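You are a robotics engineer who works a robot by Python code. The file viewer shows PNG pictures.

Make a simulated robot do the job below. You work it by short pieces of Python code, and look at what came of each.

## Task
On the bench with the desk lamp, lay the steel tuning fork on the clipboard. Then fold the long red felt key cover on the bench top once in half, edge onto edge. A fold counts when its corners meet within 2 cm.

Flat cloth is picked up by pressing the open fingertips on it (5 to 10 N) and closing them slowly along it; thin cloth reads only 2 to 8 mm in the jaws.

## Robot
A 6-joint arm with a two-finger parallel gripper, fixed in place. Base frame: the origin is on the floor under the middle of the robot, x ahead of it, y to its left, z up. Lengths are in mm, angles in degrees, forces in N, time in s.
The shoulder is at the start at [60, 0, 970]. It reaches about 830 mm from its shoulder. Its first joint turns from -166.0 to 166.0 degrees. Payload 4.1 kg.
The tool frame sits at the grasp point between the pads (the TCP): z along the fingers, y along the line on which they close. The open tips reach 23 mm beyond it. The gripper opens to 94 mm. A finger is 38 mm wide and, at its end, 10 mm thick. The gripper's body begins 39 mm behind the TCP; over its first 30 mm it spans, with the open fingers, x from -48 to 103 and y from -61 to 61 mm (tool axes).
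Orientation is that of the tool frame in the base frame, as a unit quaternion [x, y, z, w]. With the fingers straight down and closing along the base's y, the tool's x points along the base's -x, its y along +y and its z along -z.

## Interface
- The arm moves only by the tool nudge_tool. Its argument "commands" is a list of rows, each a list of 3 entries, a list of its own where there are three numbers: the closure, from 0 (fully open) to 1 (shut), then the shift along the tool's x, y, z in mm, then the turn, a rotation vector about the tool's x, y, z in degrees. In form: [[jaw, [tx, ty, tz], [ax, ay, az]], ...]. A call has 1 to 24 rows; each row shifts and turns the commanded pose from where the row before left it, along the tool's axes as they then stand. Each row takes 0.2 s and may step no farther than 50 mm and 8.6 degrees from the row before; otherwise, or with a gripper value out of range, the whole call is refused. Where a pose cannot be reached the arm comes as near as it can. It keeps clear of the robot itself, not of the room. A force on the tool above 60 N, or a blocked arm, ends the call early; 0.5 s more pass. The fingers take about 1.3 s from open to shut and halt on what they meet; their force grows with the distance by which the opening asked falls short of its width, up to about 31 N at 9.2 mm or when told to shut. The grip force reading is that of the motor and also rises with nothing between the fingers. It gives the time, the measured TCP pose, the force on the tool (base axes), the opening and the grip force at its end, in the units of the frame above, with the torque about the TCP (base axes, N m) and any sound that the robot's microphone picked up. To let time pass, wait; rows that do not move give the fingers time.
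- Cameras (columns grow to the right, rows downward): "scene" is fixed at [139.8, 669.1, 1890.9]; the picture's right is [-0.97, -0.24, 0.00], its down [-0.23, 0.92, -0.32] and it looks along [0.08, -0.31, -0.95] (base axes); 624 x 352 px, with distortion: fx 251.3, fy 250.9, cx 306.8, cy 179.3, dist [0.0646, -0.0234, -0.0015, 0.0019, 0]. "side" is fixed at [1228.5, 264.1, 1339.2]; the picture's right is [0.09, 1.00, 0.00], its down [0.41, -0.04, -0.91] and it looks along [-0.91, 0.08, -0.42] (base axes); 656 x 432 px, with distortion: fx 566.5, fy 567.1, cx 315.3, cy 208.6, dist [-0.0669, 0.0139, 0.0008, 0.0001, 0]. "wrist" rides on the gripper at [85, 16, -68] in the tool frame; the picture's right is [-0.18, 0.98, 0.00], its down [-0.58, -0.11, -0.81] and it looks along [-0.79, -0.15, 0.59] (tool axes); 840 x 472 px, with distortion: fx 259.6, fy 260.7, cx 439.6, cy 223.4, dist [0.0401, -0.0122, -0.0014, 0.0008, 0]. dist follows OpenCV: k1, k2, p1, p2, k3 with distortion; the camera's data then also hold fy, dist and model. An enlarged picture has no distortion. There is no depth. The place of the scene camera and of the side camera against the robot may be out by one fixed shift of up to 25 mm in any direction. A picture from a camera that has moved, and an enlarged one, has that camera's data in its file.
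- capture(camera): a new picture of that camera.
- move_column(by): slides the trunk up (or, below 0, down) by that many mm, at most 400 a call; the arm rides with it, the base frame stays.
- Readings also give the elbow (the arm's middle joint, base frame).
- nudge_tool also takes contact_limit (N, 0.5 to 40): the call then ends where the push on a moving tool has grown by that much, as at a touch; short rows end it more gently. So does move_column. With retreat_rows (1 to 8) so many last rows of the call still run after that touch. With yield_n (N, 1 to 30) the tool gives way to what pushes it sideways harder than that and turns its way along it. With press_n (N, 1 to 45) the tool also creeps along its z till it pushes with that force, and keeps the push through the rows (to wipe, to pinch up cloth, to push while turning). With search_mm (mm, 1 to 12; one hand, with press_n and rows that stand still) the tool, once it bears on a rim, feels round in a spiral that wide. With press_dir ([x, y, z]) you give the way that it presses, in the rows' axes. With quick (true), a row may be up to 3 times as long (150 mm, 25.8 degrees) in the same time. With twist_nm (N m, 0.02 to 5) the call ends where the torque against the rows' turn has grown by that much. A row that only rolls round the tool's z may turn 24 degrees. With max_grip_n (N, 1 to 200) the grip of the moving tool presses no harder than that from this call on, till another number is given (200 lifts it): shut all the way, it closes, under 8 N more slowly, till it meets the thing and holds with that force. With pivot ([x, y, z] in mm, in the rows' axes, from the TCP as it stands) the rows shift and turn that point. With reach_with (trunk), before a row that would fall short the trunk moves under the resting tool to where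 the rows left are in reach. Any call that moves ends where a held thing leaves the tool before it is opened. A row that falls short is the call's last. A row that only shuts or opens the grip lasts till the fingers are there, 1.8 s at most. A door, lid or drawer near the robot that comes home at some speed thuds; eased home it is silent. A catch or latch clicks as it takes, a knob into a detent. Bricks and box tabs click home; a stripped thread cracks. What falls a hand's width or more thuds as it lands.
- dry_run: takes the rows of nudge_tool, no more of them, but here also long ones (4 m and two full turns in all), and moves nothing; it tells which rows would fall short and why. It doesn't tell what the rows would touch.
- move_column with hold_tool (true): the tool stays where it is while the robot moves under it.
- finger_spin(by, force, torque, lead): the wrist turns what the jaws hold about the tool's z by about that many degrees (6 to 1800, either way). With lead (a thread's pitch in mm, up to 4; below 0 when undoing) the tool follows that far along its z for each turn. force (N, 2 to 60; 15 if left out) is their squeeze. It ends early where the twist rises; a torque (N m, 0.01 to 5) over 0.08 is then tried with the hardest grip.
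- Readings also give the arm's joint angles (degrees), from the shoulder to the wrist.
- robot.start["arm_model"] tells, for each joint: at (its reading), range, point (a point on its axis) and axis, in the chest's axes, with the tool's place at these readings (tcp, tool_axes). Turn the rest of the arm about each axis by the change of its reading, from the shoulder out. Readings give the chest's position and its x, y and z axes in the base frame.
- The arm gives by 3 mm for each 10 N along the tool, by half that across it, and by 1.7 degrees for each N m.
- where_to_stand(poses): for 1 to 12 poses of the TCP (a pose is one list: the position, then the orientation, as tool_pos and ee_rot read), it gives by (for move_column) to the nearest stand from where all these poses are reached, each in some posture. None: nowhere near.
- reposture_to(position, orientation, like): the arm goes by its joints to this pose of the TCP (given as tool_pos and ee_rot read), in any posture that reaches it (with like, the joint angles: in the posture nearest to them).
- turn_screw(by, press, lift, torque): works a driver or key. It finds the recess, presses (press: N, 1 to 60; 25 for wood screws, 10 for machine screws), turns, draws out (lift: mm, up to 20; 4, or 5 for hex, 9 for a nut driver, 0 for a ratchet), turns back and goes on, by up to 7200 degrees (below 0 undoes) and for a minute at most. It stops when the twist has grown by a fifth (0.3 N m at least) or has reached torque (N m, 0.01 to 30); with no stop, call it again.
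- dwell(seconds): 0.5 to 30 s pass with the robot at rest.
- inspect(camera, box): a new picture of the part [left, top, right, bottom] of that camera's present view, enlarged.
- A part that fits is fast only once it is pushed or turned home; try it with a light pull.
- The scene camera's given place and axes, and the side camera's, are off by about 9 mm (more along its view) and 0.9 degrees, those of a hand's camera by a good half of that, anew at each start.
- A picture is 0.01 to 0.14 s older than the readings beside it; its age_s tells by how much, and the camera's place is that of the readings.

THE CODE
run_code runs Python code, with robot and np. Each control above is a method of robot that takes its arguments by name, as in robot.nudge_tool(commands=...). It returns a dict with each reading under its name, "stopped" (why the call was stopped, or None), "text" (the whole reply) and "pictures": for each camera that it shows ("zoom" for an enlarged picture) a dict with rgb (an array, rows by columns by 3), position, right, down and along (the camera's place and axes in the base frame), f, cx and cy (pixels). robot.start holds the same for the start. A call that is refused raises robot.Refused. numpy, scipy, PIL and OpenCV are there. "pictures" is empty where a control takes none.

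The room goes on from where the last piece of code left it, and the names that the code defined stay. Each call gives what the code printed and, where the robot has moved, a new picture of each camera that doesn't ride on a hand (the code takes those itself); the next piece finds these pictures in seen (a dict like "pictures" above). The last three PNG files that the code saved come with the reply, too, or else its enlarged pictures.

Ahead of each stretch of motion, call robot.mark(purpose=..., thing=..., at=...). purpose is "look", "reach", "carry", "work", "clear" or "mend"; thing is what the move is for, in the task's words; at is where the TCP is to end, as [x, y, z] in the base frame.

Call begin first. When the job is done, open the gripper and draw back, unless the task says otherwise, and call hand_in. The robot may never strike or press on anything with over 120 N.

Request:
begin()

```text
The code runs in /workdir/runs/start0.
time_s: 0.0
tool_pos: [423.8, 63.2, 1103.9]
ee_rot: [0.001, 1.0, 0.0, 0.0]
wrist_force: [0.1, 0.7, -0.2]
torque: [0.01, 0.01, -0.03]
grip_width: 93.8
gripper_force: 0.0
joint angles: [-9.8, -0.8, 0.0, 97.7, 0.0, 83.1, 9.8]
elbow: [94.9, 4.3, 1282.6]
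trunk travel left (down, up): [-400.0, 190.0]
chest position: [-1.2, 0.4, 973.0]
chest axes: [[1.0, -0.0002, 0.0], [0.0002, 1.0, -0.0001], [0.0, 0.0001, 1.0]]
at 0 s; pictures: scene, side
```

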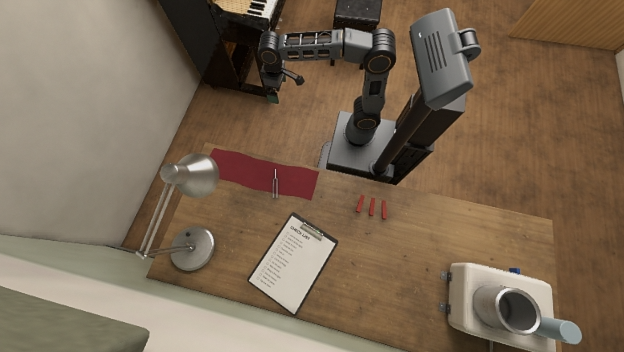

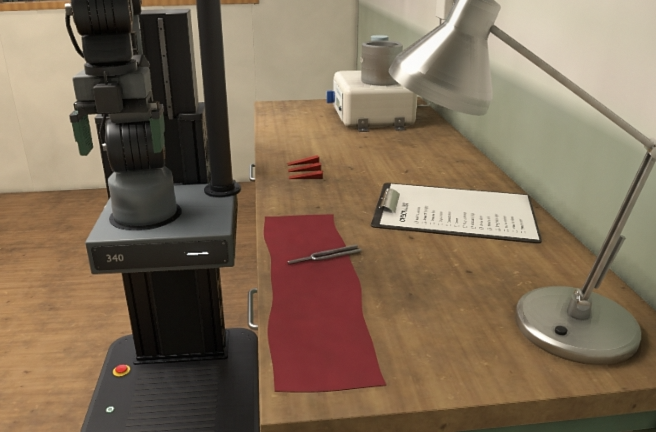

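```python
import json
print(robot.start.keys())
print(robot.start['text'])
print(robot.start['arm_model'])
for k,v in robot.start['pictures'].items():
    print(k,{a:b for a,b in v.items() if a!='rgb'})
from PIL import Image
r=robot.inspect(camera='side',box=[230,170,430,410]); z1=r['pictures']['zoom']; print({a:b for a,b in z1.items() if a!='rgb'}, z1['rgb'].shape)
Image.fromarray(z1['rgb']).save('z1.png')
r=robot.inspect(camera='scene',box=[180,125,360,245]); z2=r['pictures']['zoom']; print({a:b for a,b in z2.items() if a!='rgb'}, z2['rgb'].shape)
Image.fromarray(z2['rgb']).save('z2.png')
r=robot.capture(camera='wrist'); w=r['pictures']['wrist']; print({a:b for a,b in w.items() if a!='rgb'})
Image.fromarray(w['rgb']).save('w.png')
```

```text
dict_keys(['stopped', 'text', 'time_s', 'tool_pos', 'ee_rot', 'wrist_force', 'torque', 'grip_width', 'gripper_force', 'joint angles', 'elbow', 'trunk travel left (down, up)', 'chest position', 'chest axes', 'pictures', 'arm_model'])
time_s: 0.0
tool_pos: [423.8, 63.2, 1103.9]
ee_rot: [0.001, 1.0, 0.0, 0.0]
wrist_force: [0.1, 0.7, -0.2]
torque: [0.01, 0.01, -0.03]
grip_width: 93.8
gripper_force: 0.0
joint angles: [-9.8, -0.8, 0.0, 97.7, 0.0, 83.1, 9.8]
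elbow: [94.9, 4.3, 1282.6]
trunk travel left (down, up): [-400.0, 190.0]
chest position: [-1.2, 0.4, 973.0]
chest axes: [[1.0, -0.0002, 0.0], [0.0002, 1.0, -0.0001], [0.0, 0.0001, 1.0]]
{'at': [-9.82, -0.78, 0.0, 97.7, 0.0, 83.08, 9.83], 'range': [[-164.0, 164.0], [-84.0, 118.0], [0.0, 0.0], [2.0, 147.0], [-164.0, 164.0], [-115.0, 115.0], [-172.0, 172.0]], 'point': [[60.0, -0.1, -163.8], [60.0, -0.1, -2.9], [58.8, -0.3, 90.7], [91.5, 5.4, 309.7], [201.3, 24.4, 332.7], [425.3, 63.1, 305.1], [425.3, 63.1, 235.1]], 'axis': [[0.0, 0.0001, -1.0], [-0.1706, 0.9853, 0.0001], [0.0, 0.0, 0.0], [-0.1706, 0.9853, 0.0001], [0.9782, 0.1693, -0.1205], [-0.1706, 0.9853, 0.0], [0.0, 0.0, -1.0]], 'slides': [False, False, False, False, False, False, False], 'tcp': [425.3, 63.1, 128.1], 'tool_axes': [[-1.0, 0.0002, 0.0], [0.0002, 1.0, 0.0], [0.0, 0.0, -1.0]]}
scene {'position': array([ 139.8,  669.1, 1890.9]), 'right': array([-0.9714, -0.2375,  0.    ]), 'down': array([-0.225 ,  0.9204, -0.3197]), 'along': array([ 0.0759, -0.3105, -0.9475]), 'f': 251.3, 'cx': 306.8, 'cy': 179.3, 'fy': 250.9, 'dist': array([ 0.0646, -0.0234, -0.0015,  0.0019,  0.    ]), 'model': 'radial', 'age_s': 0.022}
wrist {'position': array([ 341. ,   79.3, 1172.1]), 'right': array([1.854e-01, 9.826e-01, 2.000e-04]), 'down': array([ 0.5803, -0.1096,  0.8069]), 'along': array([ 0.793 , -0.1494, -0.5907]), 'f': 259.6, 'cx': 439.6, 'cy': 223.4, 'fy': 260.7, 'dist': array([ 0.0401, -0.0122, -0.0014,  0.0008,  0.    ]), 'model': 'radial', 'age_s': 0.049}
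side {'position': array([1228.5,  264.1, 1339.2]), 'right': array([0.0916, 0.9958, 0.    ]), 'down': array([ 0.4145, -0.0381, -0.9093]), 'along': array([-0.9054,  0.0833, -0.4162]), 'f': 566.5, 'cx': 315.3, 'cy': 208.6, 'fy': 567.1, 'dist': array([-0.0669,  0.0139,  0.0008,  0.0001,  0.    ]), 'model': 'radial', 'age_s': 0.028}
{'position': array([1228.5,  264.1, 1339.2]), 'right': array([0.0916, 0.9958, 0.    ]), 'down': array([ 0.4145, -0.0381, -0.9093]), 'along': array([-0.9054,  0.0833, -0.4162]), 'f': 1024.1, 'cx': 301.1, 'cy': 69.8, 'age_s': 0.028} (437, 656, 3)
{'position': array([ 139.8,  669.1, 1890.9]), 'right': array([-0.9714, -0.2375,  0.    ]), 'down': array([-0.225 ,  0.9204, -0.3197]), 'along': array([ 0.0759, -0.3105, -0.9475]), 'f': 735.3, 'cx': 417.7, 'cy': 158.3, 'age_s': 0.022} (350, 624, 3)
{'position': array([ 341. ,   79.3, 1172.1]), 'right': array([1.854e-01, 9.826e-01, 2.000e-04]), 'down': array([ 0.5803, -0.1096,  0.8069]), 'along': array([ 0.793 , -0.1494, -0.5907]), 'f': 259.6, 'cx': 439.6, 'cy': 223.4, 'fy': 260.7, 'dist': array([ 0.0401, -0.0122, -0.0014,  0.0008,  0.    ]), 'model': 'radial', 'age_s': 0.049}
at 0 s; pictures: z1.png, z2.png, w.png
```

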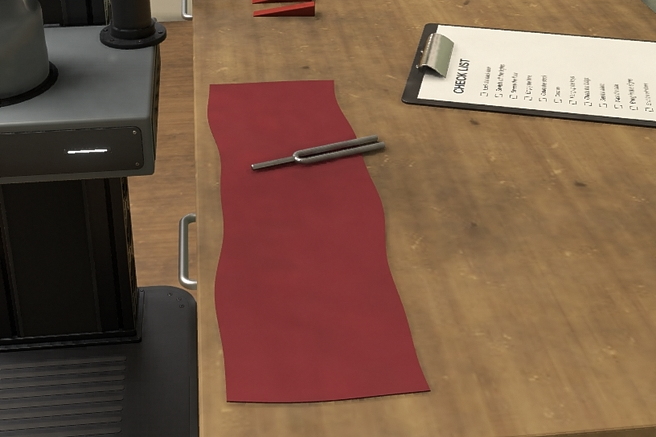

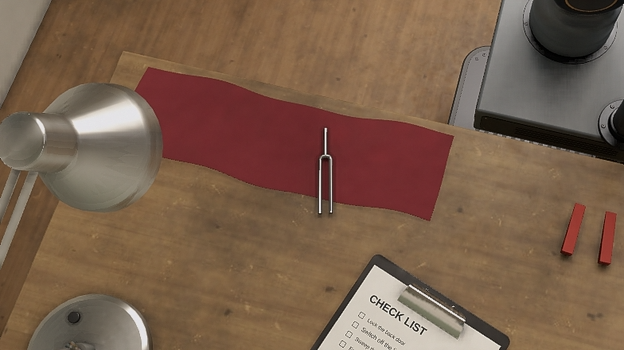

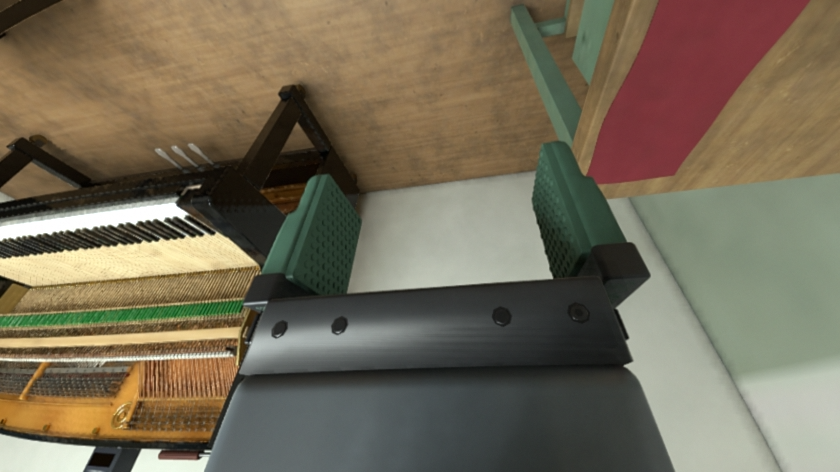

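```python
import cv2
from scipy.spatial.transform import Rotation as R
np.set_printoptions(precision=1,suppress=True)
def ray(p,u,v):
    if 'dist' in p:
        K=np.array([[p['f'],0,p['cx']],[0,p['fy'],p['cy']],[0,0,1]])
        x,y=cv2.undistortPoints(np.array([[[u,v]]],float),K,np.array(p['dist'],float))[0,0]
    else:
        x=(u-p['cx'])/p['f']; y=(v-p['cy'])/p['f']
    d=np.array(p['right'])*x+np.array(p['down'])*y+np.array(p['along'])
    return np.array(p['position'],float),d/np.linalg.norm(d)
def onz(p,u,v,z):
    o,d=ray(p,u,v); return o+d*(z-o[2])/d[2]
def proj(p,X):
    X=np.atleast_2d(np.array(X,float))-np.array(p['position'])
    c=np.stack([X@p['right'],X@p['down'],X@p['along']],1)
    if 'dist' in p:
        K=np.array([[p['f'],0,p['cx']],[0,p['fy'],p['cy']],[0,0,1]])
        return cv2.projectPoints(c,np.zeros(3),np.zeros(3),K,np.array(p['dist'],float))[0][:,0]
    return np.stack([c[:,0]/c[:,2]*p['f']+p['cx'],c[:,1]/c[:,2]*p['f']+p['cy']],1)
def tri(*obs):
    A=np.zeros((3,3));b=np.zeros(3);rs=[]
    for p,u,v in obs:
        o,d=ray(p,u,v);M=np.eye(3)-np.outer(d,d);A+=M;b+=M@o;rs.append((o,M))
    X=np.linalg.solve(A,b)
    return X,[round(float(np.linalg.norm(M@(X-o))),1) for o,M in rs]
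def zoom(cam,box,name=None):
    z=robot.inspect(camera=cam,box=box)['pictures']['zoom']
    if name: Image.fromarray(z['rgb']).save(name)
    return z
pts={'near_-x':((z1,209.5,84.5),(z2,454,136)),'far_-x':((z1,333.5,80.5),(z2,430.5,220.5)),'near_+x':((z1,227,402),(z2,148.5,67.5)),
'stem':((z1,251.5,167.5),(z2,325.5,128)),'tine1':((z1,377,138),(z2,331,213)),'tine2':((z1,384,146),(z2,320,213.5)),'bench':((z1,199,436),(z2,123,52))}
for k,o in pts.items(): print(k,*tri(*o))
z3=zoom('side',[350,160,560,300],'z3.png')
z4=zoom('scene',[220,200,420,320],'z4.png')
z5=zoom('side',[275,225,385,295],'z5.png')
```

```text
near_-x [177.5 265.8 838.1] [9.7, 9.7]
far_-x [181.1 405.5 840.1] [8.2, 8.2]
near_+x [675.5 269.1 830.7] [6.1, 6.1]
stem [371.4 302.7 840.7] [8.0, 8.0]
tine1 [325.6 431.3 842.9] [7.0, 7.0]
tine2 [341.3 435.8 842.1] [6.9, 6.9]
bench [718.6 253.5 841.6] [9.7, 9.7]
at 0 s; pictures: z3.png, z4.png, z5.png
```

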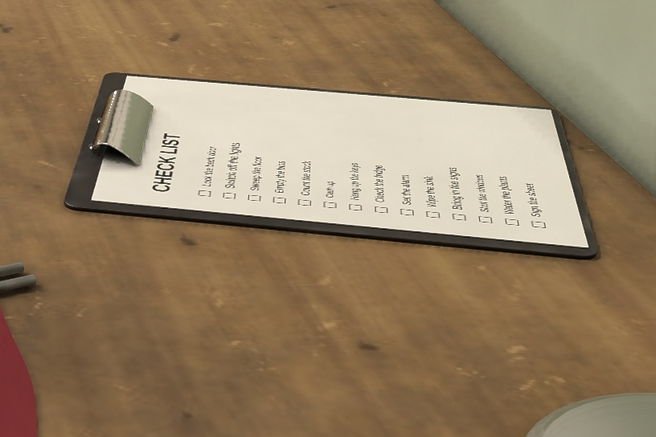

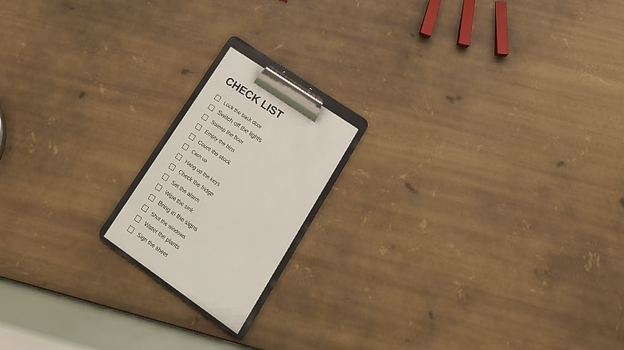

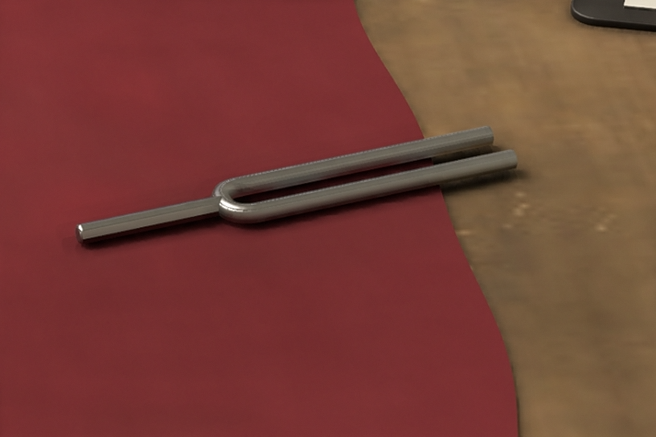

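```python
S0=robot.start['pictures']
cb={'TL':((z3,92,200),(z4,231,47)),'TR':((z3,127,76),(z4,358,129)),'BL':((z3,588,247),(z4,104,236)),'BR':((z3,550,109),(z4,238,334))}
for k,o in cb.items(): print(k,*tri(*o))
z6=zoom('side',[380,0,656,200],'z6.png')
z7=zoom('scene',[120,135,240,285],'z7.png')
z8=zoom('side',[40,60,200,170],'z8.png')
```

```text
TL [243.1 490.2 845.1] [7.5, 7.5]
TR [ 45.5 557.  848.4] [8.9, 8.9]
BL [339.6 772.2 849.8] [5.0, 5.0]
BR [140.9 839.  853.1] [6.7, 6.7]
at 0 s; pictures: z6.png, z7.png, z8.png
```

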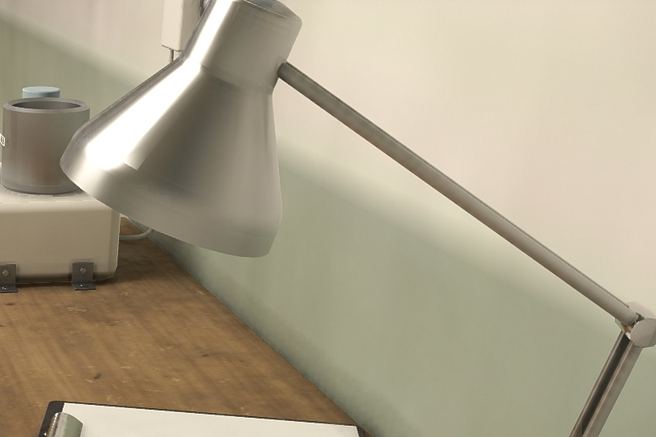

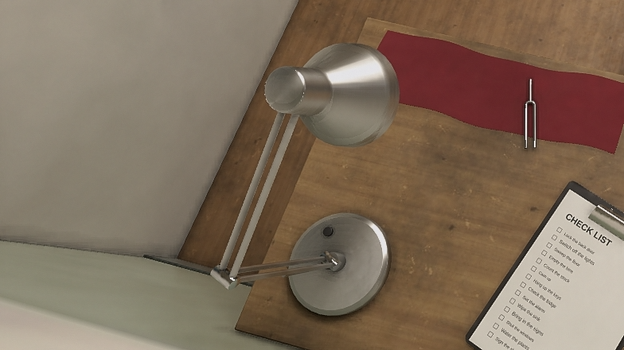

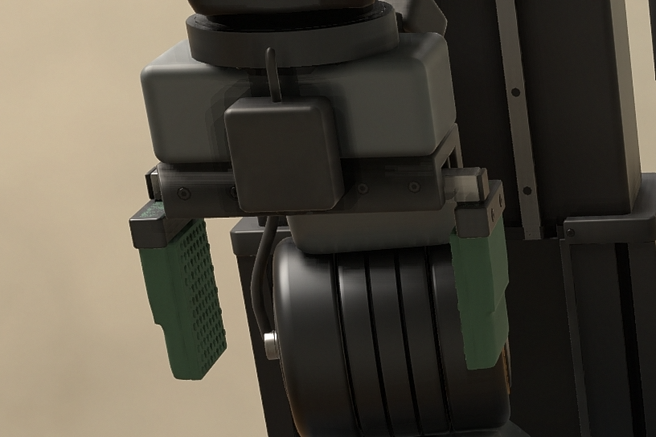

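```python
z9=zoom('scene',[230,40,330,115],'z9.png')
z10=zoom('scene',[190,135,260,185],'z10.png')
z11=zoom('side',[260,330,400,420],'z11.png')
```

```text
at 0 s; pictures: z9.png, z10.png, z11.png
```

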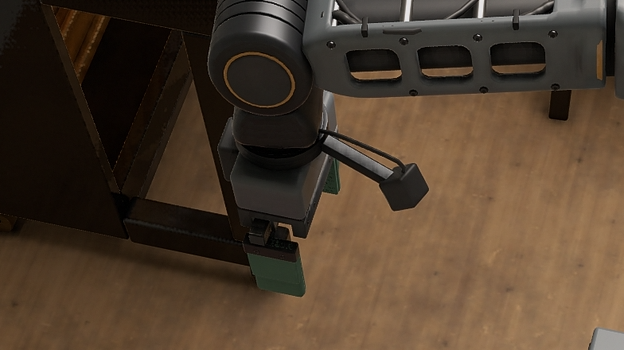

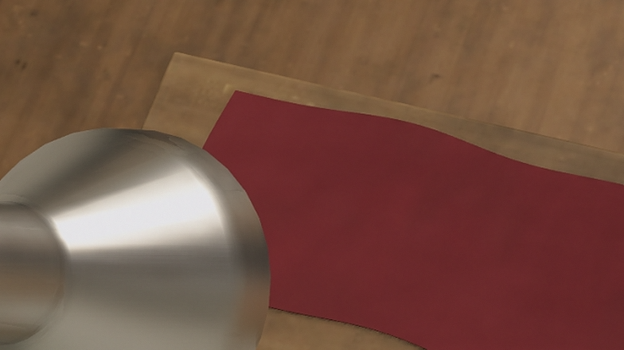

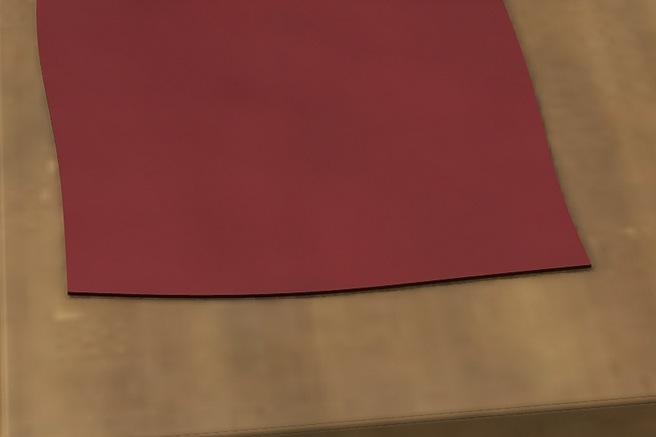

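```python
print('top',*tri((z6,268,2),(z7,285,90)))
print('base',*tri((S0['side'],581,305),(z7,335,261)))
print('elbow',*tri((z6,638,325),(z7,224,277)))
print('joint',*tri((z6,284,70),(z7,289,116)))
print('mouth center',*tri((z6,166,209),(z7,348,94)))
# finger tips
T=np.array([423.8,63.2,1103.9])
for sy in (-1,1):
  for dx in (-15,15):
    X=T+[dx,sy*52,-23]
    print(X,proj(z8,X),proj(z9,X))
print(ray(z8,187,378))
W0=w
for sy in (-1,1):
  for dx in (-19,19):
    for yy in (47,57):
        X=T+[dx,sy*yy,-23]; print(X,proj(W0,X))
zw=zoom('wrist',[500,100,760,260],'zw.png')
zw2=zoom('wrist',[250,150,400,300],'zw2.png')
```

```text
top [ 526.2  537.6 1290.4] [1.6, 1.6]
base [590.2 710.2 876.2] [0.7, 0.7]
elbow [ 608.5  750.3 1119.8] [2.1, 2.1]
joint [ 531.   554.2 1254. ] [5.4, 5.4]
mouth center [ 520.8  494.5 1171.6] [4.9, 4.9]
[ 408.8   11.2 1080.9] [[230.5 335. ]] [[311.6 161.6]]
[ 438.8   11.2 1080.9] [[208.7 360.5]] [[276.6 154.6]]
[ 408.8  115.2 1080.9] [[510.7 327.2]] [[276.3 265.1]]
[ 438.8  115.2 1080.9] [[498.5 352.2]] [[240.2 257.6]]
(array([1228.5,  264.1, 1339.2]), array([-0.9, -0.3, -0.3]))
[ 404.8   16.2 1080.9] [[324.1 154.8]]
[ 404.8    6.2 1080.9] [[303. 158.]]
[ 442.8   16.2 1080.9] [[361.6 209.6]]
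[ 442.8    6.2 1080.9] [[344.7 211.6]]
[ 404.8  110.2 1080.9] [[550.8 117.5]]
[ 404.8  120.2 1080.9] [[579.4 112.5]]
[ 442.8  110.2 1080.9] [[538.6 187.2]]
[ 442.8  120.2 1080.9] [[560.1 184.4]]
at 0 s; pictures: zw.png, zw2.png
```

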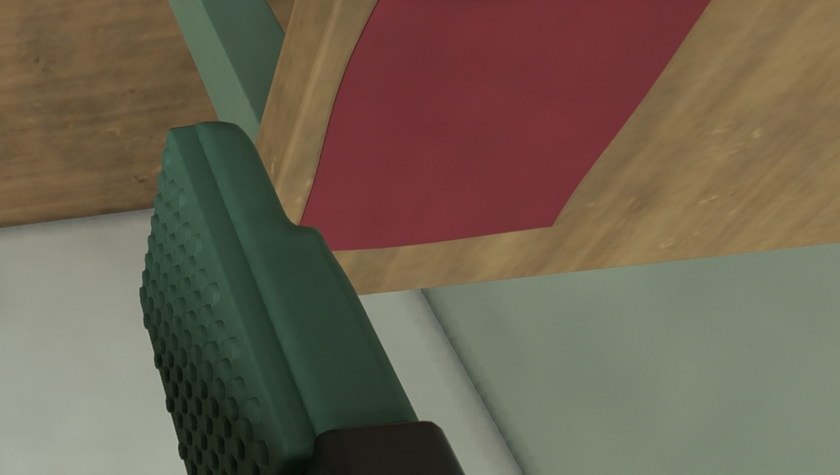

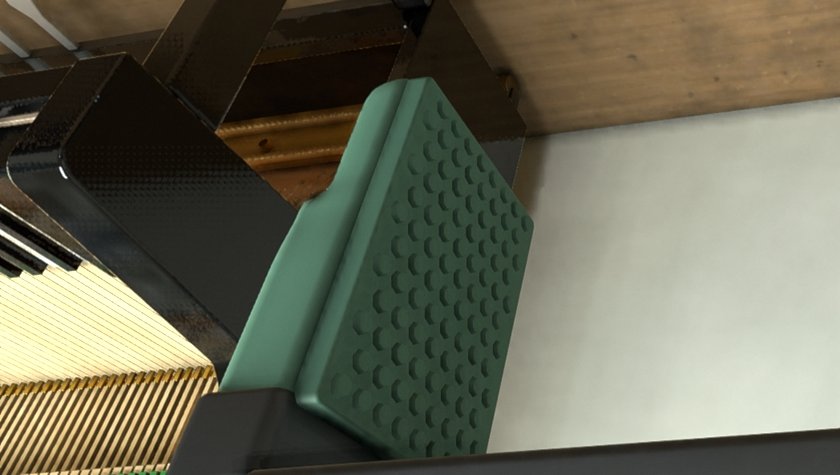

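```python
from scipy.optimize import least_squares
def pose(r): return np.array(r['tool_pos'],float),R.from_quat(r['ee_rot'])
P0=pose(robot.start)
for p in (zw,zw2,W0): p['_cam']='wrist'; p['_pose']=P0
for p in (z1,z3,z5,z6,z8,z11,S0['side']): p['_cam']='side'; p['_pose']=P0
for p in (z2,z4,z7,z9,z10,S0['scene']): p['_cam']='scene'; p['_pose']=P0
CAL=np.zeros(21)
def fix(p,c=None):
    c=CAL if c is None else c
    q=dict(p); i={'scene':0,'side':6,'wrist':12}[p['_cam']]
    dp=c[i:i+3].copy(); dr=c[i+3:i+6].copy()
    if p['_cam']=='wrist':
        Rt=p['_pose'][1]; dp=Rt.apply(dp); dr=Rt.apply(dr)
    else: dp=dp+c[18:21]
    M=R.from_rotvec(np.radians(dr)).as_matrix()
    q['position']=np.array(p['position'])+dp
    for k in('right','down','along'): q[k]=M@np.array(p[k])
    return q
# world points: name -> (height over bench or None, observations)
PT={'A1':(2,[(z1,209.5,84.5),(z2,454,136)]),'A2':(2,[(z1,333.5,80.5),(z2,430.5,220.5)]),
'B1':(2,[(z11,68,292),(z10,236,90.5)]),'B2':(2,[(z11,591,265),(zw,553,226)]),
'stem':(5,[(z5,80,234),(z2,325.5,128)]),'tine1':(5,[(z5,492,135),(z2,331,213)]),'tine2':(5,[(z5,515,159),(z2,320,213.5)]),
'TL':(4,list(cb['TL'])),'TR':(4,list(cb['TR'])),'BL':(4,list(cb['BL'])),'BR':(4,list(cb['BR'])),
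'lbase':(None,[(S0['side'],581,305),(z7,335,261)]),'lelb':(None,[(z6,638,325),(z7,224,277)])}
# tool points: (picture,u,v,tool xyz,sigma mm)
TP=[(z8,187,379,(-19,-52,23),1.0),(z8,480,368,(-19,52,23),1.0),(z9,280.5,291,(0,56,22),1.5),
(zw2,430,78,(18,-47,23),1.5),(zw2,533,225,(-18,-47,23),1.5),(zw,169,129,(18,47,23),1.5),(zw,140,295,(-18,47,23),1.5)]
ZB_PRIOR=None
def perp(q,u,v,X):
    o,d=ray(q,u,v); e=X-o; return e-d*(e@d),np.linalg.norm(e)
def ba(verbose=True):
    global CAL,ZB,XP
    names=list(PT)
    X0=[]
    for n in names: X0+=list(tri(*[(fix(p),u,v) for p,u,v in PT[n][1]])[0])
    def res(x):
        c=x[:21]; zb=x[21]; out=[]
        out+=list(c[0:3]/6)+list(c[3:6]/0.55)+list(c[6:9]/6)+list(c[9:12]/0.55)+list(c[12:15]/3.5)+list(c[15:18]/0.35)+list(c[18:21]/10)
        if ZB_PRIOR: out.append((zb-ZB_PRIOR[0])/ZB_PRIOR[1])
        for i,n in enumerate(names):
            X=x[22+3*i:25+3*i]; h,obs=PT[n]
            if h is not None: out.append((X[2]-zb-h)/1.0)
            for p,u,v in obs:
                e,L=perp(fix(p,c),u,v,X); out+=list(e/(0.4+1.2*L/p['f'] if h is not None else 5))
        for p,u,v,t,s in TP:
            X=p['_pose'][0]+p['_pose'][1].apply(t)
            e,L=perp(fix(p,c),u,v,X); out+=list(e/s)
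        return np.array(out)
    s=least_squares(res,np.r_[CAL,840,X0],loss='soft_l1')
    CAL=s.x[:21]; ZB=s.x[21]; XP={n:s.x[22+3*i:25+3*i] for i,n in enumerate(names)}
    if verbose:
        print('cost',s.cost,'zb',ZB,'sd',np.sqrt(np.linalg.inv(s.jac.T@s.jac)[21,21])); print(np.round(CAL,2).tolist())
        for n in names: print(n,XP[n],[round(float(np.linalg.norm(perp(fix(p),u,v,XP[n])[0])),1) for p,u,v in PT[n][1]])
        print([round(float(np.linalg.norm(perp(fix(p),u,v,p['_pose'][0]+p['_pose'][1].apply(t))[0])),1) for p,u,v,t,s_ in TP])
ba()
for n,o in {'top':((z6,268,2),(z7,285,90)),'mouth':((z6,166,209),(z7,348,94))}.items(): print(n,*tri(*[(fix(p),u,v) for p,u,v in o]))
```

```text
cost 5.98947511354732 zb 852.0234989597834 sd 2.5514580160247644
[3.58, -1.27, 1.02, -0.59, -0.76, 0.2, -1.88, 1.05, 0.63, -0.53, -0.19, -0.66, 8.46, 1.98, 1.64, -0.27, -0.01, -0.13, 3.8, -0.58, 5.09]
A1 [201.3 265.  854. ] [0.3, 0.6]
A2 [205.4 402.6 853.8] [0.8, 0.5]
B1 [696.3 265.4 854. ] [0.1, 0.4]
B2 [701.8 403.2 853.9] [0.1, 0.4]
stem [393.9 300.8 857.2] [0.1, 0.5]
tine1 [349.1 427.6 857. ] [0.1, 0.7]
tine2 [364.5 431.9 856.9] [0.1, 0.5]
TL [266.5 485.7 856.1] [0.2, 0.3]
TR [ 69.5 553.1 856.3] [0.5, 0.5]
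BL [362.9 764.7 856. ] [0.1, 0.5]
BR [164.2 832.9 856.1] [0.1, 0.2]
lbase [612.8 701.4 886.3] [1.3, 1.3]
lelb [ 631.   743.5 1124.1] [1.4, 1.4]
[0.4, 0.4, 0.4, 0.1, 0.3, 0.6, 0.2]
top [ 550.7  533.  1292.7] [3.1, 3.1]
mouth [ 543.5  490.1 1177.8] [0.5, 0.5]
at 0 s; pictures: none, as the robot has not moved
```

```python
from scipy.spatial.transform import Slerp
from scipy.interpolate import PchipInterpolator, CubicSpline
DOWN=R.from_quat([0,1,0,0])
def ori(yaw,lean=(0,0,0)): return R.from_rotvec(np.radians(lean))*R.from_euler('z',yaw,degrees=True)*DOWN
CMD=[P0[0].copy(),P0[1],0.0]
def J(wd): return float(np.clip(1-wd/94.,0,1))
def rows_from(poses,start=None):
    p,Q=(CMD[0],CMD[1]) if start is None else start
    rows=[]
    for p2,Q2,j in poses:
        rows.append([float(j),[float(a) for a in Q.inv().apply(np.array(p2)-p)],[float(a) for a in np.degrees((Q.inv()*Q2).as_rotvec())]])
        p,Q=np.array(p2,float),Q2
    return rows
def ease(n,k=2):
    v=np.ones(n)
    for i in range(min(k,n//2)): v[i]=v[-1-i]=(i+1)/(k+1)
    s=np.cumsum(v); return s/s[-1]
def path(way,Q1,j1,n,k=2,start=None):
    p0,Q0,j0=CMD if start is None else start
    W=np.array([p0]+[np.array(a,float) for a in way])
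    d=np.r_[0,np.cumsum(np.linalg.norm(np.diff(W,axis=0),axis=1))]; d/=d[-1]
    f=PchipInterpolator(d,W); uu=np.linspace(0,1,400); C=f(uu)
    L=np.r_[0,np.cumsum(np.linalg.norm(np.diff(C,axis=0),axis=1))]; L/=L[-1]
    sl=Slerp([0,1],R.concatenate([Q0,Q1]))
    return [(f(np.interp(s,L,uu)),sl(min(s,1)),j1) for s in ease(n,k)]
def show(r):
    print({k:r[k] for k in ('stopped','time_s','tool_pos','ee_rot','wrist_force','torque','grip_width','gripper_force','joint angles') if k in r})
def go(poses,**kw):
    global LAST
    rows=rows_from(poses)
    r=robot.nudge_tool(commands=rows,**kw); LAST=r
    if r['stopped'] or 'press_n' in kw or 'yield_n' in kw:
        CMD[0],CMD[1]=pose(r); CMD[2]=poses[-1][2]
    else: CMD[0],CMD[1],CMD[2]=np.array(poses[-1][0],float),poses[-1][1],poses[-1][2]
    print(r['text']); return r
def snap(cam,box=None,name=None):
    if box is None: p=robot.capture(camera=cam)['pictures'][cam]
    else: p=robot.inspect(camera=cam,box=box)['pictures']['zoom']
    p['_cam']=cam; p['_pose']=pose(LAST)
    if name: Image.fromarray(p['rgb']).save(name)
    return p
LAST=robot.start
fd=(XP['tine1']+XP['tine2'])/2-XP['stem']; fd[2]=0; print(np.linalg.norm(fd)); fd/=np.linalg.norm(fd)
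fy=np.degrees(np.arctan2(fd[1],fd[0])); G=XP['stem']+78*fd; print(fy,G)
hover=np.array([G[0],G[1],922])
ps=path([[400,250,1030],hover],ori(fy),J(50),16)
rows=rows_from(ps)
print(max(np.linalg.norm(r[1]) for r in rows),max(np.linalg.norm(r[2]) for r in rows))
print(robot.dry_run(commands=rows)['text'])
for tgt,Q in [([200,613,880],ori(132)),([660,334,880],ori(90)),([660,334,885],ori(90,(0,-15,0))),([660,334,885],ori(90,(8,-15,0))),([230,334,877],ori(90))]:
    print(tgt,robot.dry_run(commands=rows_from([(hover,ori(fy),0.5),(tgt,Q,0.5)]))['text'])
```

```text
134.19180965785787
106.02614183812457 [372.3 375.8 857.2]
26.56893763799006 7.581480954210996
every row is in reach
[200, 613, 880] every row is in reach
[660, 334, 880] would fall short: row 2 (row 2: the arm is stretched; short by 54.0 mm and 3.0 degrees; no clear posture reaches the last pose from here; it does with the tool turned by [21.0, -21.0, 0.0] degrees about the base axes; with reach_with the robot looks for a place from which the rows are in reach)
[660, 334, 885] every row is in reach
[660, 334, 885] every row is in reach
[230, 334, 877] every row is in reach
at 0 s; pictures: scene, side
```

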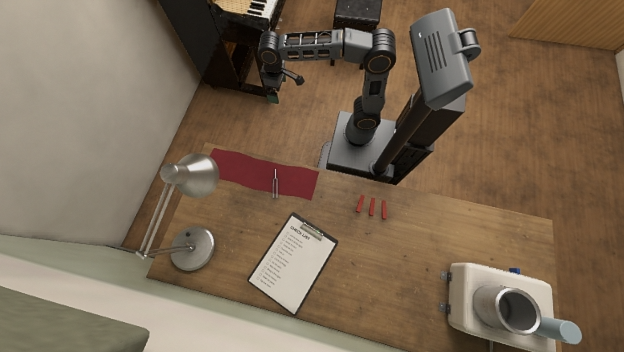

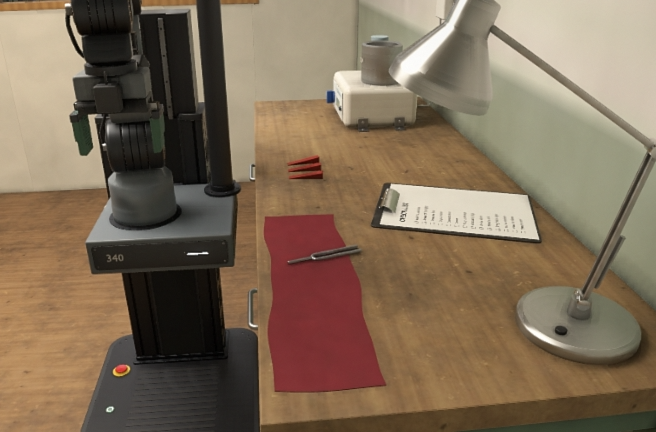

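```python
robot.mark(purpose='reach',thing='steel tuning fork',at=[float(G[0]),float(G[1]),879.0])
hover=np.array([G[0],G[1],912])
r=go(path([[398,255,1020],hover],ori(fy),J(46),16))
w1=snap('wrist',name='a.png')
s1=snap('side',[255,170,405,280],'b.png')
w1z=snap('wrist',[300,20,580,230],'c.png')
```

```text
time_s: 3.7
tool_pos: [373.6, 376.5, 913.1]
ee_rot: [0.799, -0.601, 0.001, 0.002]
wrist_force: [-0.3, -0.4, -1.6]
torque: [-0.02, 0.01, -0.04]
grip_width: 46.5
gripper_force: 0.2
joint angles: [-50.2, 28.5, 0.0, 91.9, -0.1, 59.8, -55.8]
elbow: [174.4, 138.4, 1225.1]
joints allow a turn about the tool's z of: [220.0, -110.0]
trunk travel left (down, up): [-400.0, 190.0]
chest position: [-1.2, 0.5, 973.0]
chest axes: [[1.0, 0.0, -0.0001], [0.0, 1.0, -0.0002], [0.0001, 0.0002, 1.0]]
at 4 s; pictures: scene, side, a.png, b.png, c.png
```

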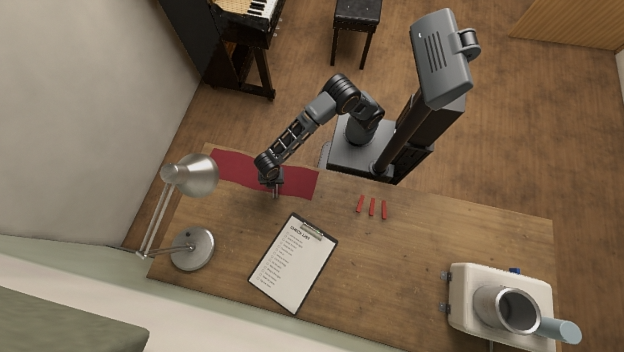

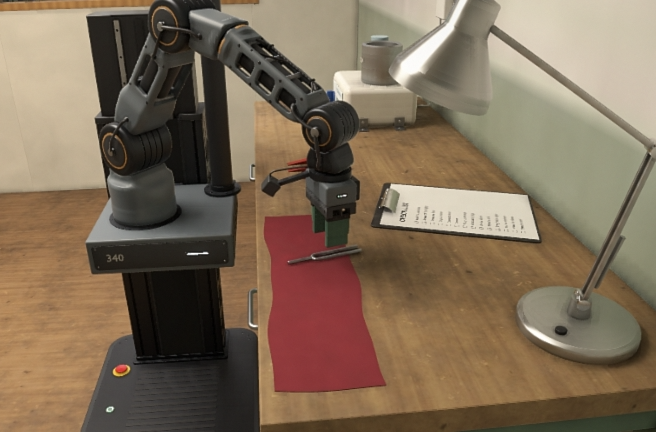

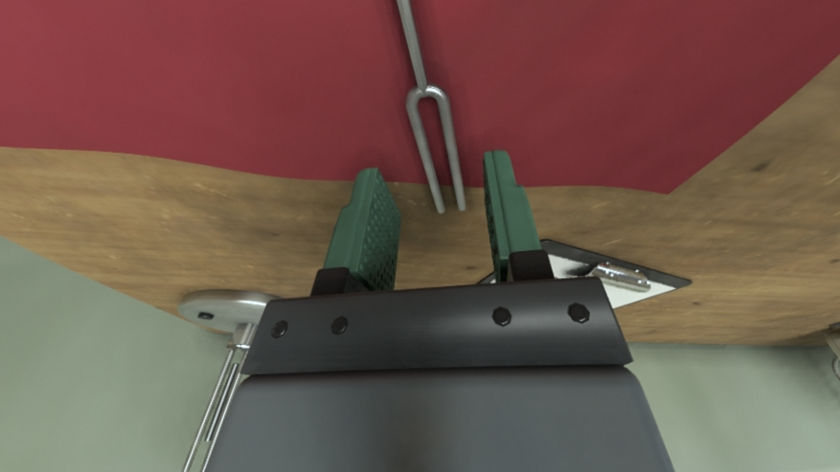

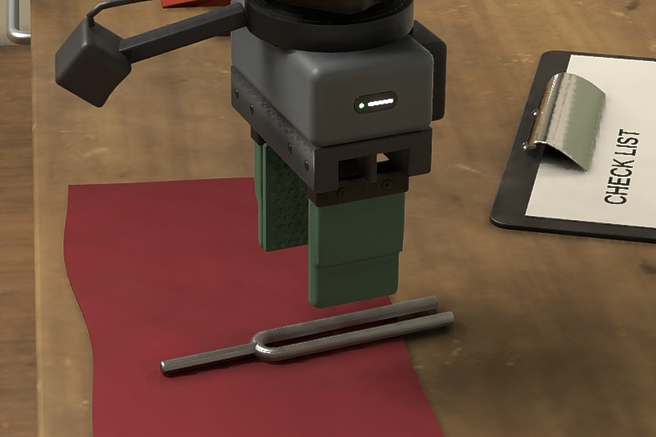

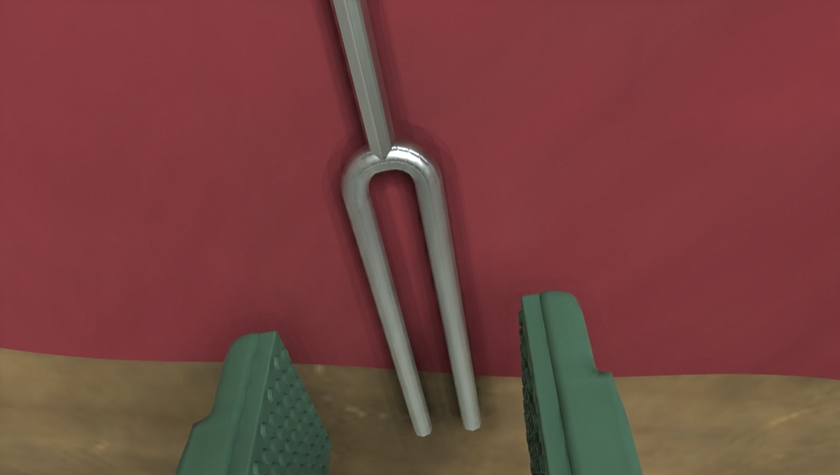

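```python
PT['tine1'][1].append((w1z,472,428)); PT['tine2'][1].append((w1z,424,433))
PT['A2'][1].append((w1,667.5,193.5))
hw=46.5/2
TP+=[(w1z,275,331,(18,-hw,23),1.0),(w1z,523,296,(18,hw,23),1.0),(s1,356,303,(0,-hw-9,23),1.0)]
ba()
print(proj(fix(w1z),[XP['stem'],XP['tine1'],XP['tine2']]))
for u,v in [(381,156),(347,3),(356,190),(430,183),(424,433),(472,428)]: print(onz(fix(w1z),u,v,ZB+5))
a=onz(fix(w1z),391,330,ZB+5);b=onz(fix(w1z),410,330,ZB+5);print(np.linalg.norm(a-b))
e1=snap('wrist',[560,40,840,230],'a.png')
e2=snap('wrist',[0,80,280,240],'b.png')
```

```text
cost 8.665455362336639 zb 852.4107511832738 sd 1.291204369308701
[1.48, -0.75, 2.59, -0.44, -0.81, 0.16, 0.08, 0.58, -0.07, -0.38, -0.24, -0.71, 7.51, 1.28, 1.89, -0.51, -0.01, -0.21, 4.65, -0.46, 8.34]
A1 [201.1 266.9 854.3] [0.4, 0.6]
A2 [205.8 405.  854. ] [0.5, 1.3, 0.7]
B1 [697.7 266.9 854.3] [0.1, 0.4]
B2 [703.1 405.2 854.3] [0.1, 0.4]
stem [394.4 302.7 857.4] [0.0, 0.3]
tine1 [349.4 430.1 857.4] [0.1, 0.9, 0.1]
tine2 [364.7 434.3 857.3] [0.1, 0.5, 0.1]
TL [266.5 488.4 856.5] [0.2, 0.3]
TR [ 68.7 556.2 856.7] [0.4, 0.4]
BL [363.1 768.6 856.6] [0.3, 0.7]
BR [163.6 837.2 856.6] [0.4, 0.5]
lbase [614.1 704.5 887.7] [1.2, 1.2]
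lelb [ 632.2  746.2 1126.5] [1.4, 1.4]
[0.3, 0.8, 0.1, 0.6, 0.6, 1.2, 0.5, 1.2, 1.2, 0.7]
[[ 317.3 -136. ]
 [ 472.   427.6]
 [ 423.8  432.9]]
[383.  345.  857.4]
[390.  319.4 857.4]
[388.  352.9 857.4]
[372.3 349.8 857.4]
[364.6 434.2 857.4]
[349.4 430.3 857.4]
5.094463138218154
at 4 s; pictures: a.png, b.png
```

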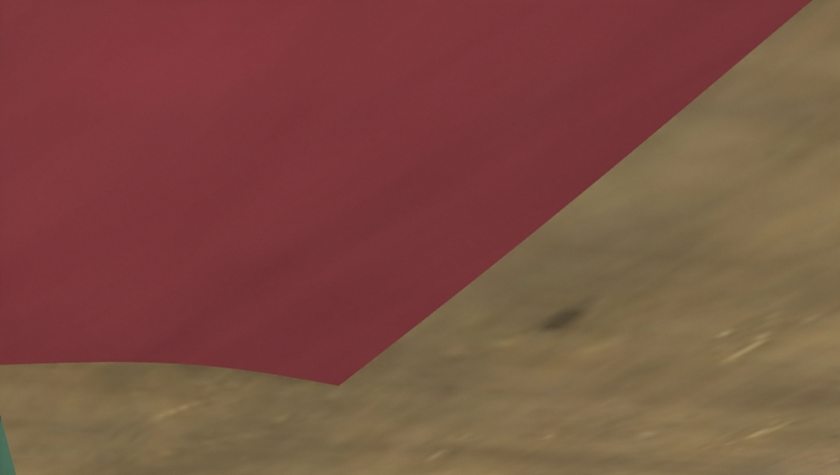

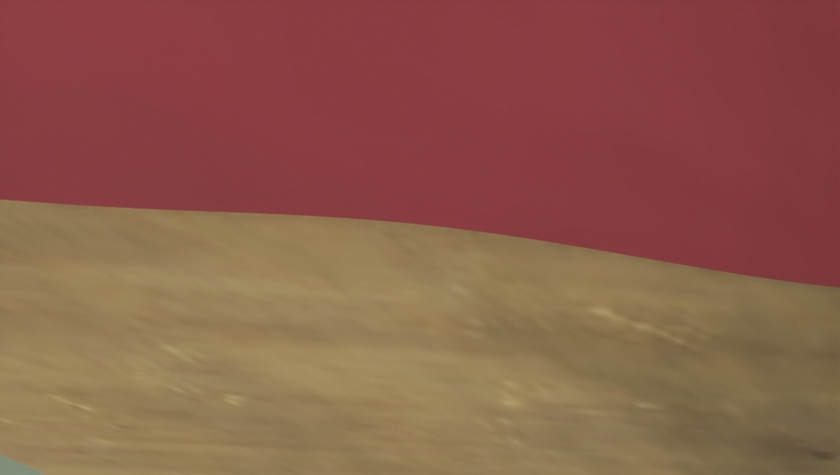

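```python
c=CMD[0].copy(); Q=CMD[1]
zs=[905,897,890,885,882,880.5,879.5,878.5,877.5,876.5,875.5,874.5,873.5,872.5]
r=go([(np.array([c[0]-0.3,c[1]+0.2,z]),Q,J(46)) for z in zs],contact_limit=2.5)
s2=snap('side',[275,215,385,288],'a.png')
w2=snap('wrist',[300,60,580,270],'b.png')
```

```text
time_s: 7.0
tool_pos: [372.1, 376.5, 879.8]
ee_rot: [0.8, -0.6, 0.0, 0.002]
wrist_force: [0.1, -1.0, -0.8]
torque: [0.01, -0.01, -0.02]
grip_width: 46.5
gripper_force: 0.1
joint angles: [-50.3, 31.3, 0.0, 93.8, -0.2, 55.1, -55.9]
elbow: [180.4, 150.4, 1217.5]
joints allow a turn about the tool's z of: [220.0, -110.0]
trunk travel left (down, up): [-400.0, 190.0]
chest position: [-1.2, 0.5, 973.0]
chest axes: [[1.0, 0.0, 0.0], [0.0, 1.0, -0.0002], [0.0, 0.0002, 1.0]]
stopped in row 13: the force on the tool changed by as much as was asked; the commanded pose now lies on the row's line, as far along as the tool got
at 7 s; pictures: scene, side, a.png, b.png
```

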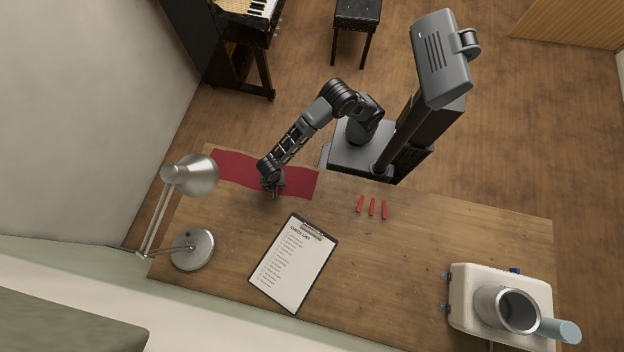

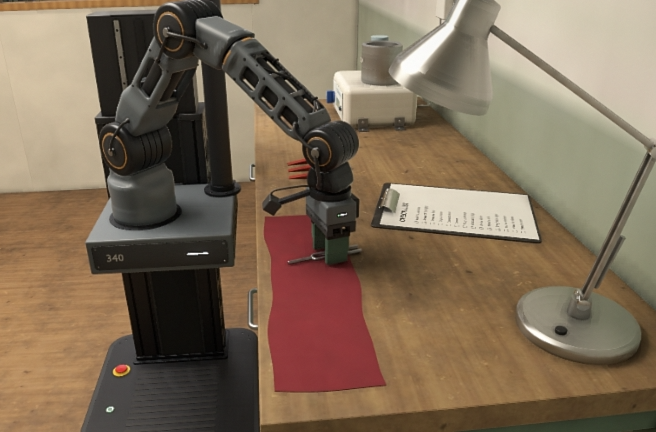

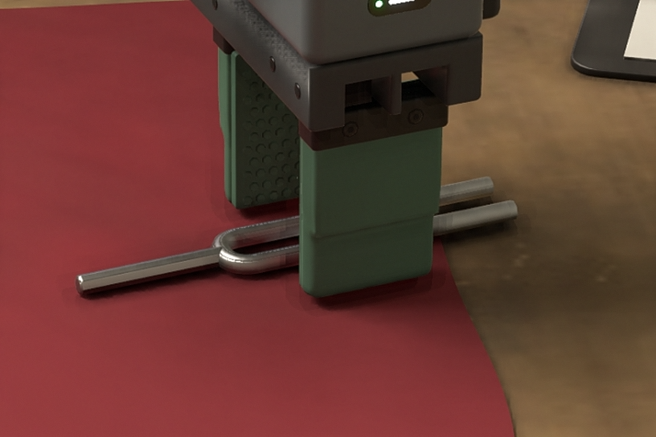

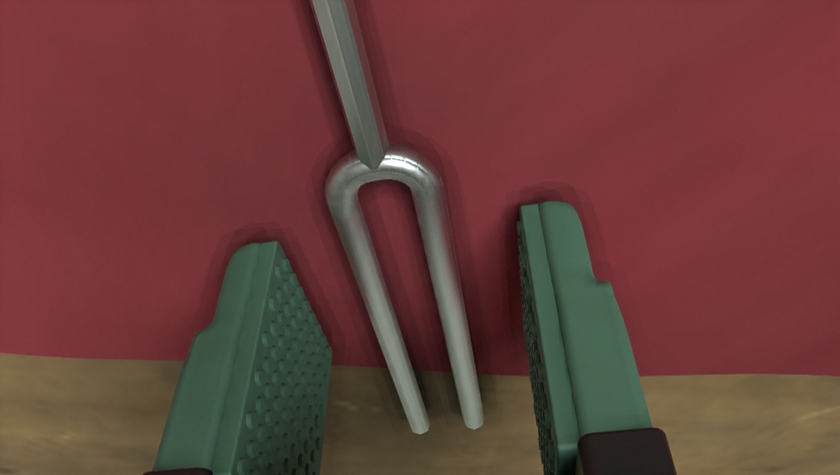

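```python
print(r['stopped'])
PT['tine1'][1].append((w2,474,426)); PT['tine2'][1].append((w2,421,431))
PT['yoke']=(7.3,[(w1z,381,157),(w2,374,167),(z5,222,201),(s2,221,251)])
PT['stem'][1].append((s2,80,285))
TP+=[(s2,372,287,(0,-hw-9,23),1.0)]
ba()
print(tri((fix(w1z),381,157),(fix(w2),374,167)))
print(tri((fix(w1z),472,428),(fix(w2),474,426)))
print(tri((fix(w1z),424,433),(fix(w2),421,431)))
a=snap('side',[300,240,350,274],'a.png')
b=snap('wrist',[340,130,420,220],'b.png')
```

```text
stopped in row 13: the force on the tool changed by as much as was asked; the commanded pose now lies on the row's line, as far along as the tool got
cost 10.645169218410102 zb 852.3193803115889 sd 0.9879638045280049
[2.13, -0.85, 2.09, -0.44, -0.81, 0.14, -0.53, 0.55, 0.26, -0.4, -0.26, -0.73, 7.48, 1.58, 1.54, -0.4, 0.05, -0.23, 4.5, -0.85, 7.91]
A1 [201.3 266.7 854.2] [0.4, 0.6]
A2 [206.  404.6 854. ] [0.5, 1.2, 0.6]
B1 [697.4 266.5 854.3] [0.2, 0.5]
B2 [702.5 404.8 854.1] [0.1, 0.6]
stem [394.4 302.4 857.4] [0.0, 0.4, 0.0]
tine1 [349.8 429.7 857.4] [0.1, 1.0, 0.6, 0.6]
tine2 [365.  434.  857.4] [0.1, 0.6, 0.6, 0.5]
TL [266.7 488.  856.5] [0.2, 0.3]
TR [ 69.2 555.7 856.6] [0.4, 0.4]
BL [363.3 767.9 856.5] [0.3, 0.7]
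BR [164.1 836.5 856.5] [0.4, 0.4]
lbase [614.1 703.8 887.7] [1.3, 1.3]
lelb [ 632.2  745.4 1126.3] [1.4, 1.4]
yoke [383.1 344.1 859.2] [0.3, 0.6, 0.3, 0.1]
[0.3, 0.7, 0.1, 0.8, 0.9, 1.3, 0.5, 1.1, 1.3, 1.0, 0.5]
(array([383.2, 346.7, 854.6]), [0.2, 0.2])
(array([348.9, 434.1, 854.4]), [0.5, 0.5])
(array([364.7, 436.8, 855.5]), [0.5, 0.5])
at 7 s; pictures: a.png, b.png
```

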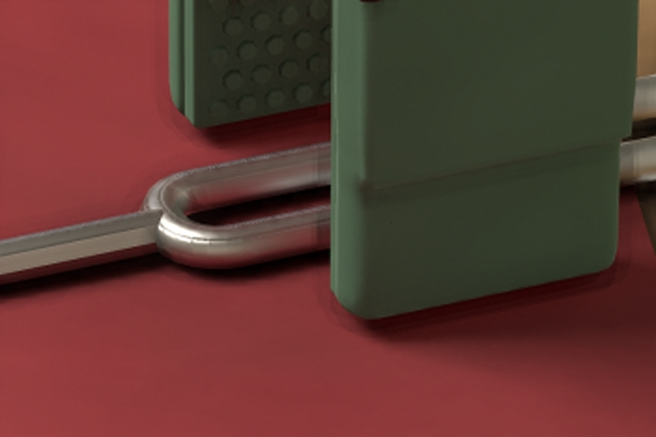

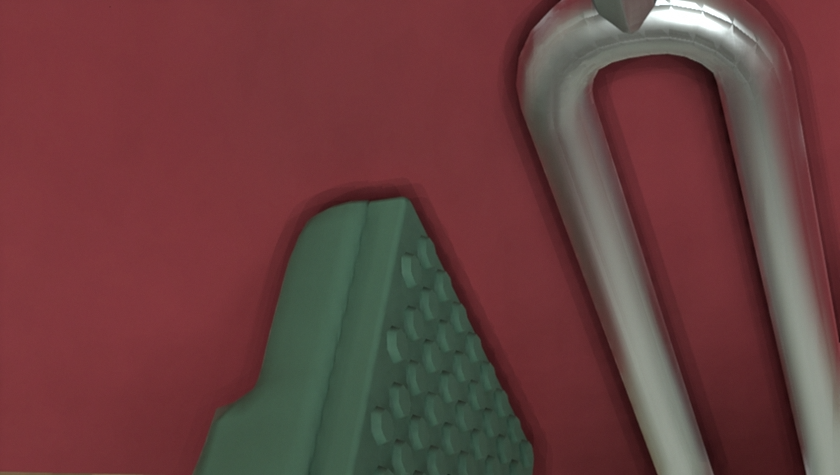

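```python
c=CMD[0].copy(); Q=CMD[1]
c2=c+Q.apply([0,-1.2,0.8])
r=go([(c2,Q,J(40)),(c2,Q,1.0),(c2,Q,1.0),(c2,Q,1.0)],max_grip_n=20)
a=snap('side',[275,215,385,288],'a.png')
b=snap('wrist',[300,60,580,270],'b.png')
```

```text
time_s: 9.5
tool_pos: [373.9, 377.2, 879.2]
ee_rot: [0.8, -0.6, -0.001, -0.001]
wrist_force: [-0.5, 0.3, 6.4]
mean force: [0.02, 0.05, 1.06]
torque: [-0.08, -0.01, -0.01]
grip_width: 21.4
gripper_force: 17.8
joint angles: [-50.1, 31.5, 0.0, 93.8, 0.1, 54.7, -56.3]
elbow: [186.4, 147.8, 1214.9]
joints allow a turn about the tool's z of: [220.0, -110.0]
trunk travel left (down, up): [-400.0, 190.0]
chest position: [-1.5, 0.2, 973.2]
chest axes: [[1.0, 0.0, 0.0004], [0.0, 1.0, 0.0002], [-0.0004, -0.0002, 1.0]]
at 10 s; pictures: scene, side, a.png, b.png
```

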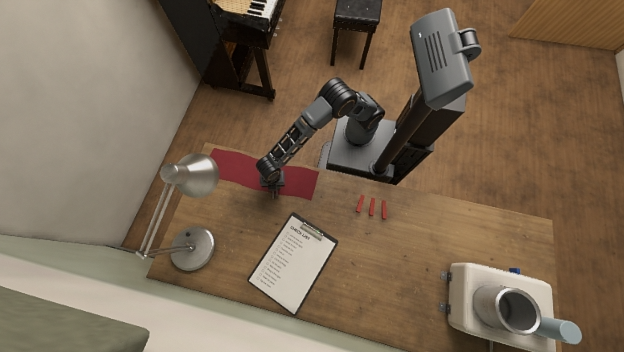

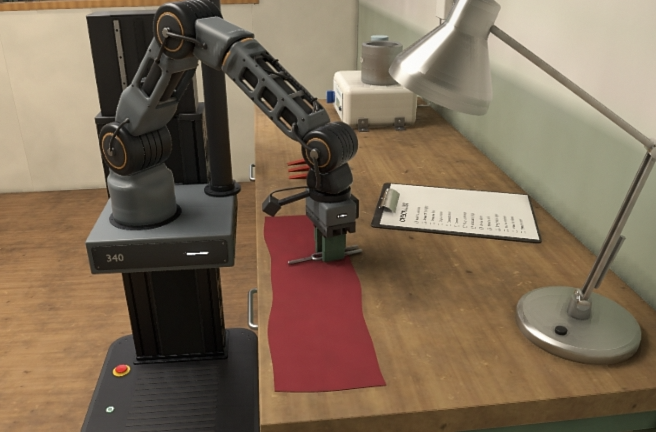

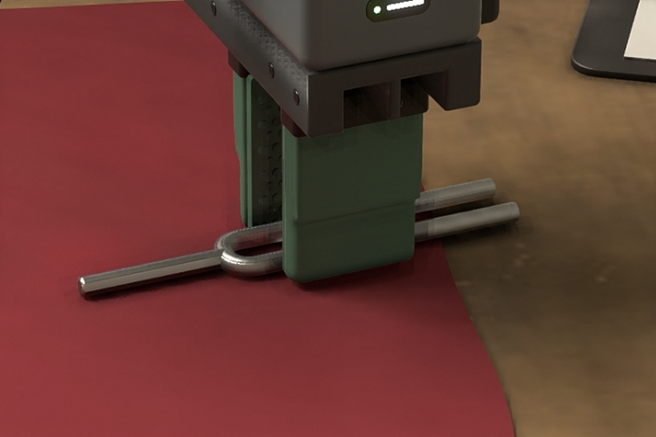

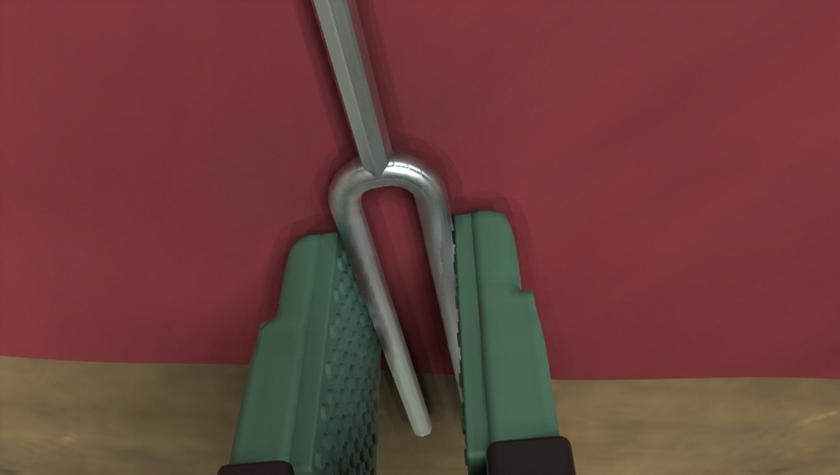

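```python
PLACE=np.array([200.,613.,882.])
robot.mark(purpose='carry',thing='steel tuning fork',at=PLACE.tolist())
c=CMD[0].copy(); Q=CMD[1]
r=go([(c+[0,0,z],Q,1.0) for z in (3,9,17,24)])
a=snap('side',[280,205,380,272],'a.png')
b=snap('wrist',[340,120,520,250],'b.png')
```

```text
time_s: 10.8
tool_pos: [373.4, 375.6, 900.6]
ee_rot: [0.8, -0.6, -0.002, -0.001]
wrist_force: [-0.1, 0.6, -1.3]
torque: [0.01, 0.01, 0.0]
grip_width: 21.4
gripper_force: 18.0
joint angles: [-50.0, 29.5, 0.0, 92.7, 0.2, 57.8, -56.5]
elbow: [178.6, 142.4, 1221.5]
joints allow a turn about the tool's z of: [220.0, -110.0]
trunk travel left (down, up): [-400.0, 190.0]
chest position: [-1.2, 0.5, 973.0]
chest axes: [[1.0, 0.0, 0.0], [0.0, 1.0, -0.0002], [0.0, 0.0002, 1.0]]
at 11 s; pictures: scene, side, a.png, b.png
```

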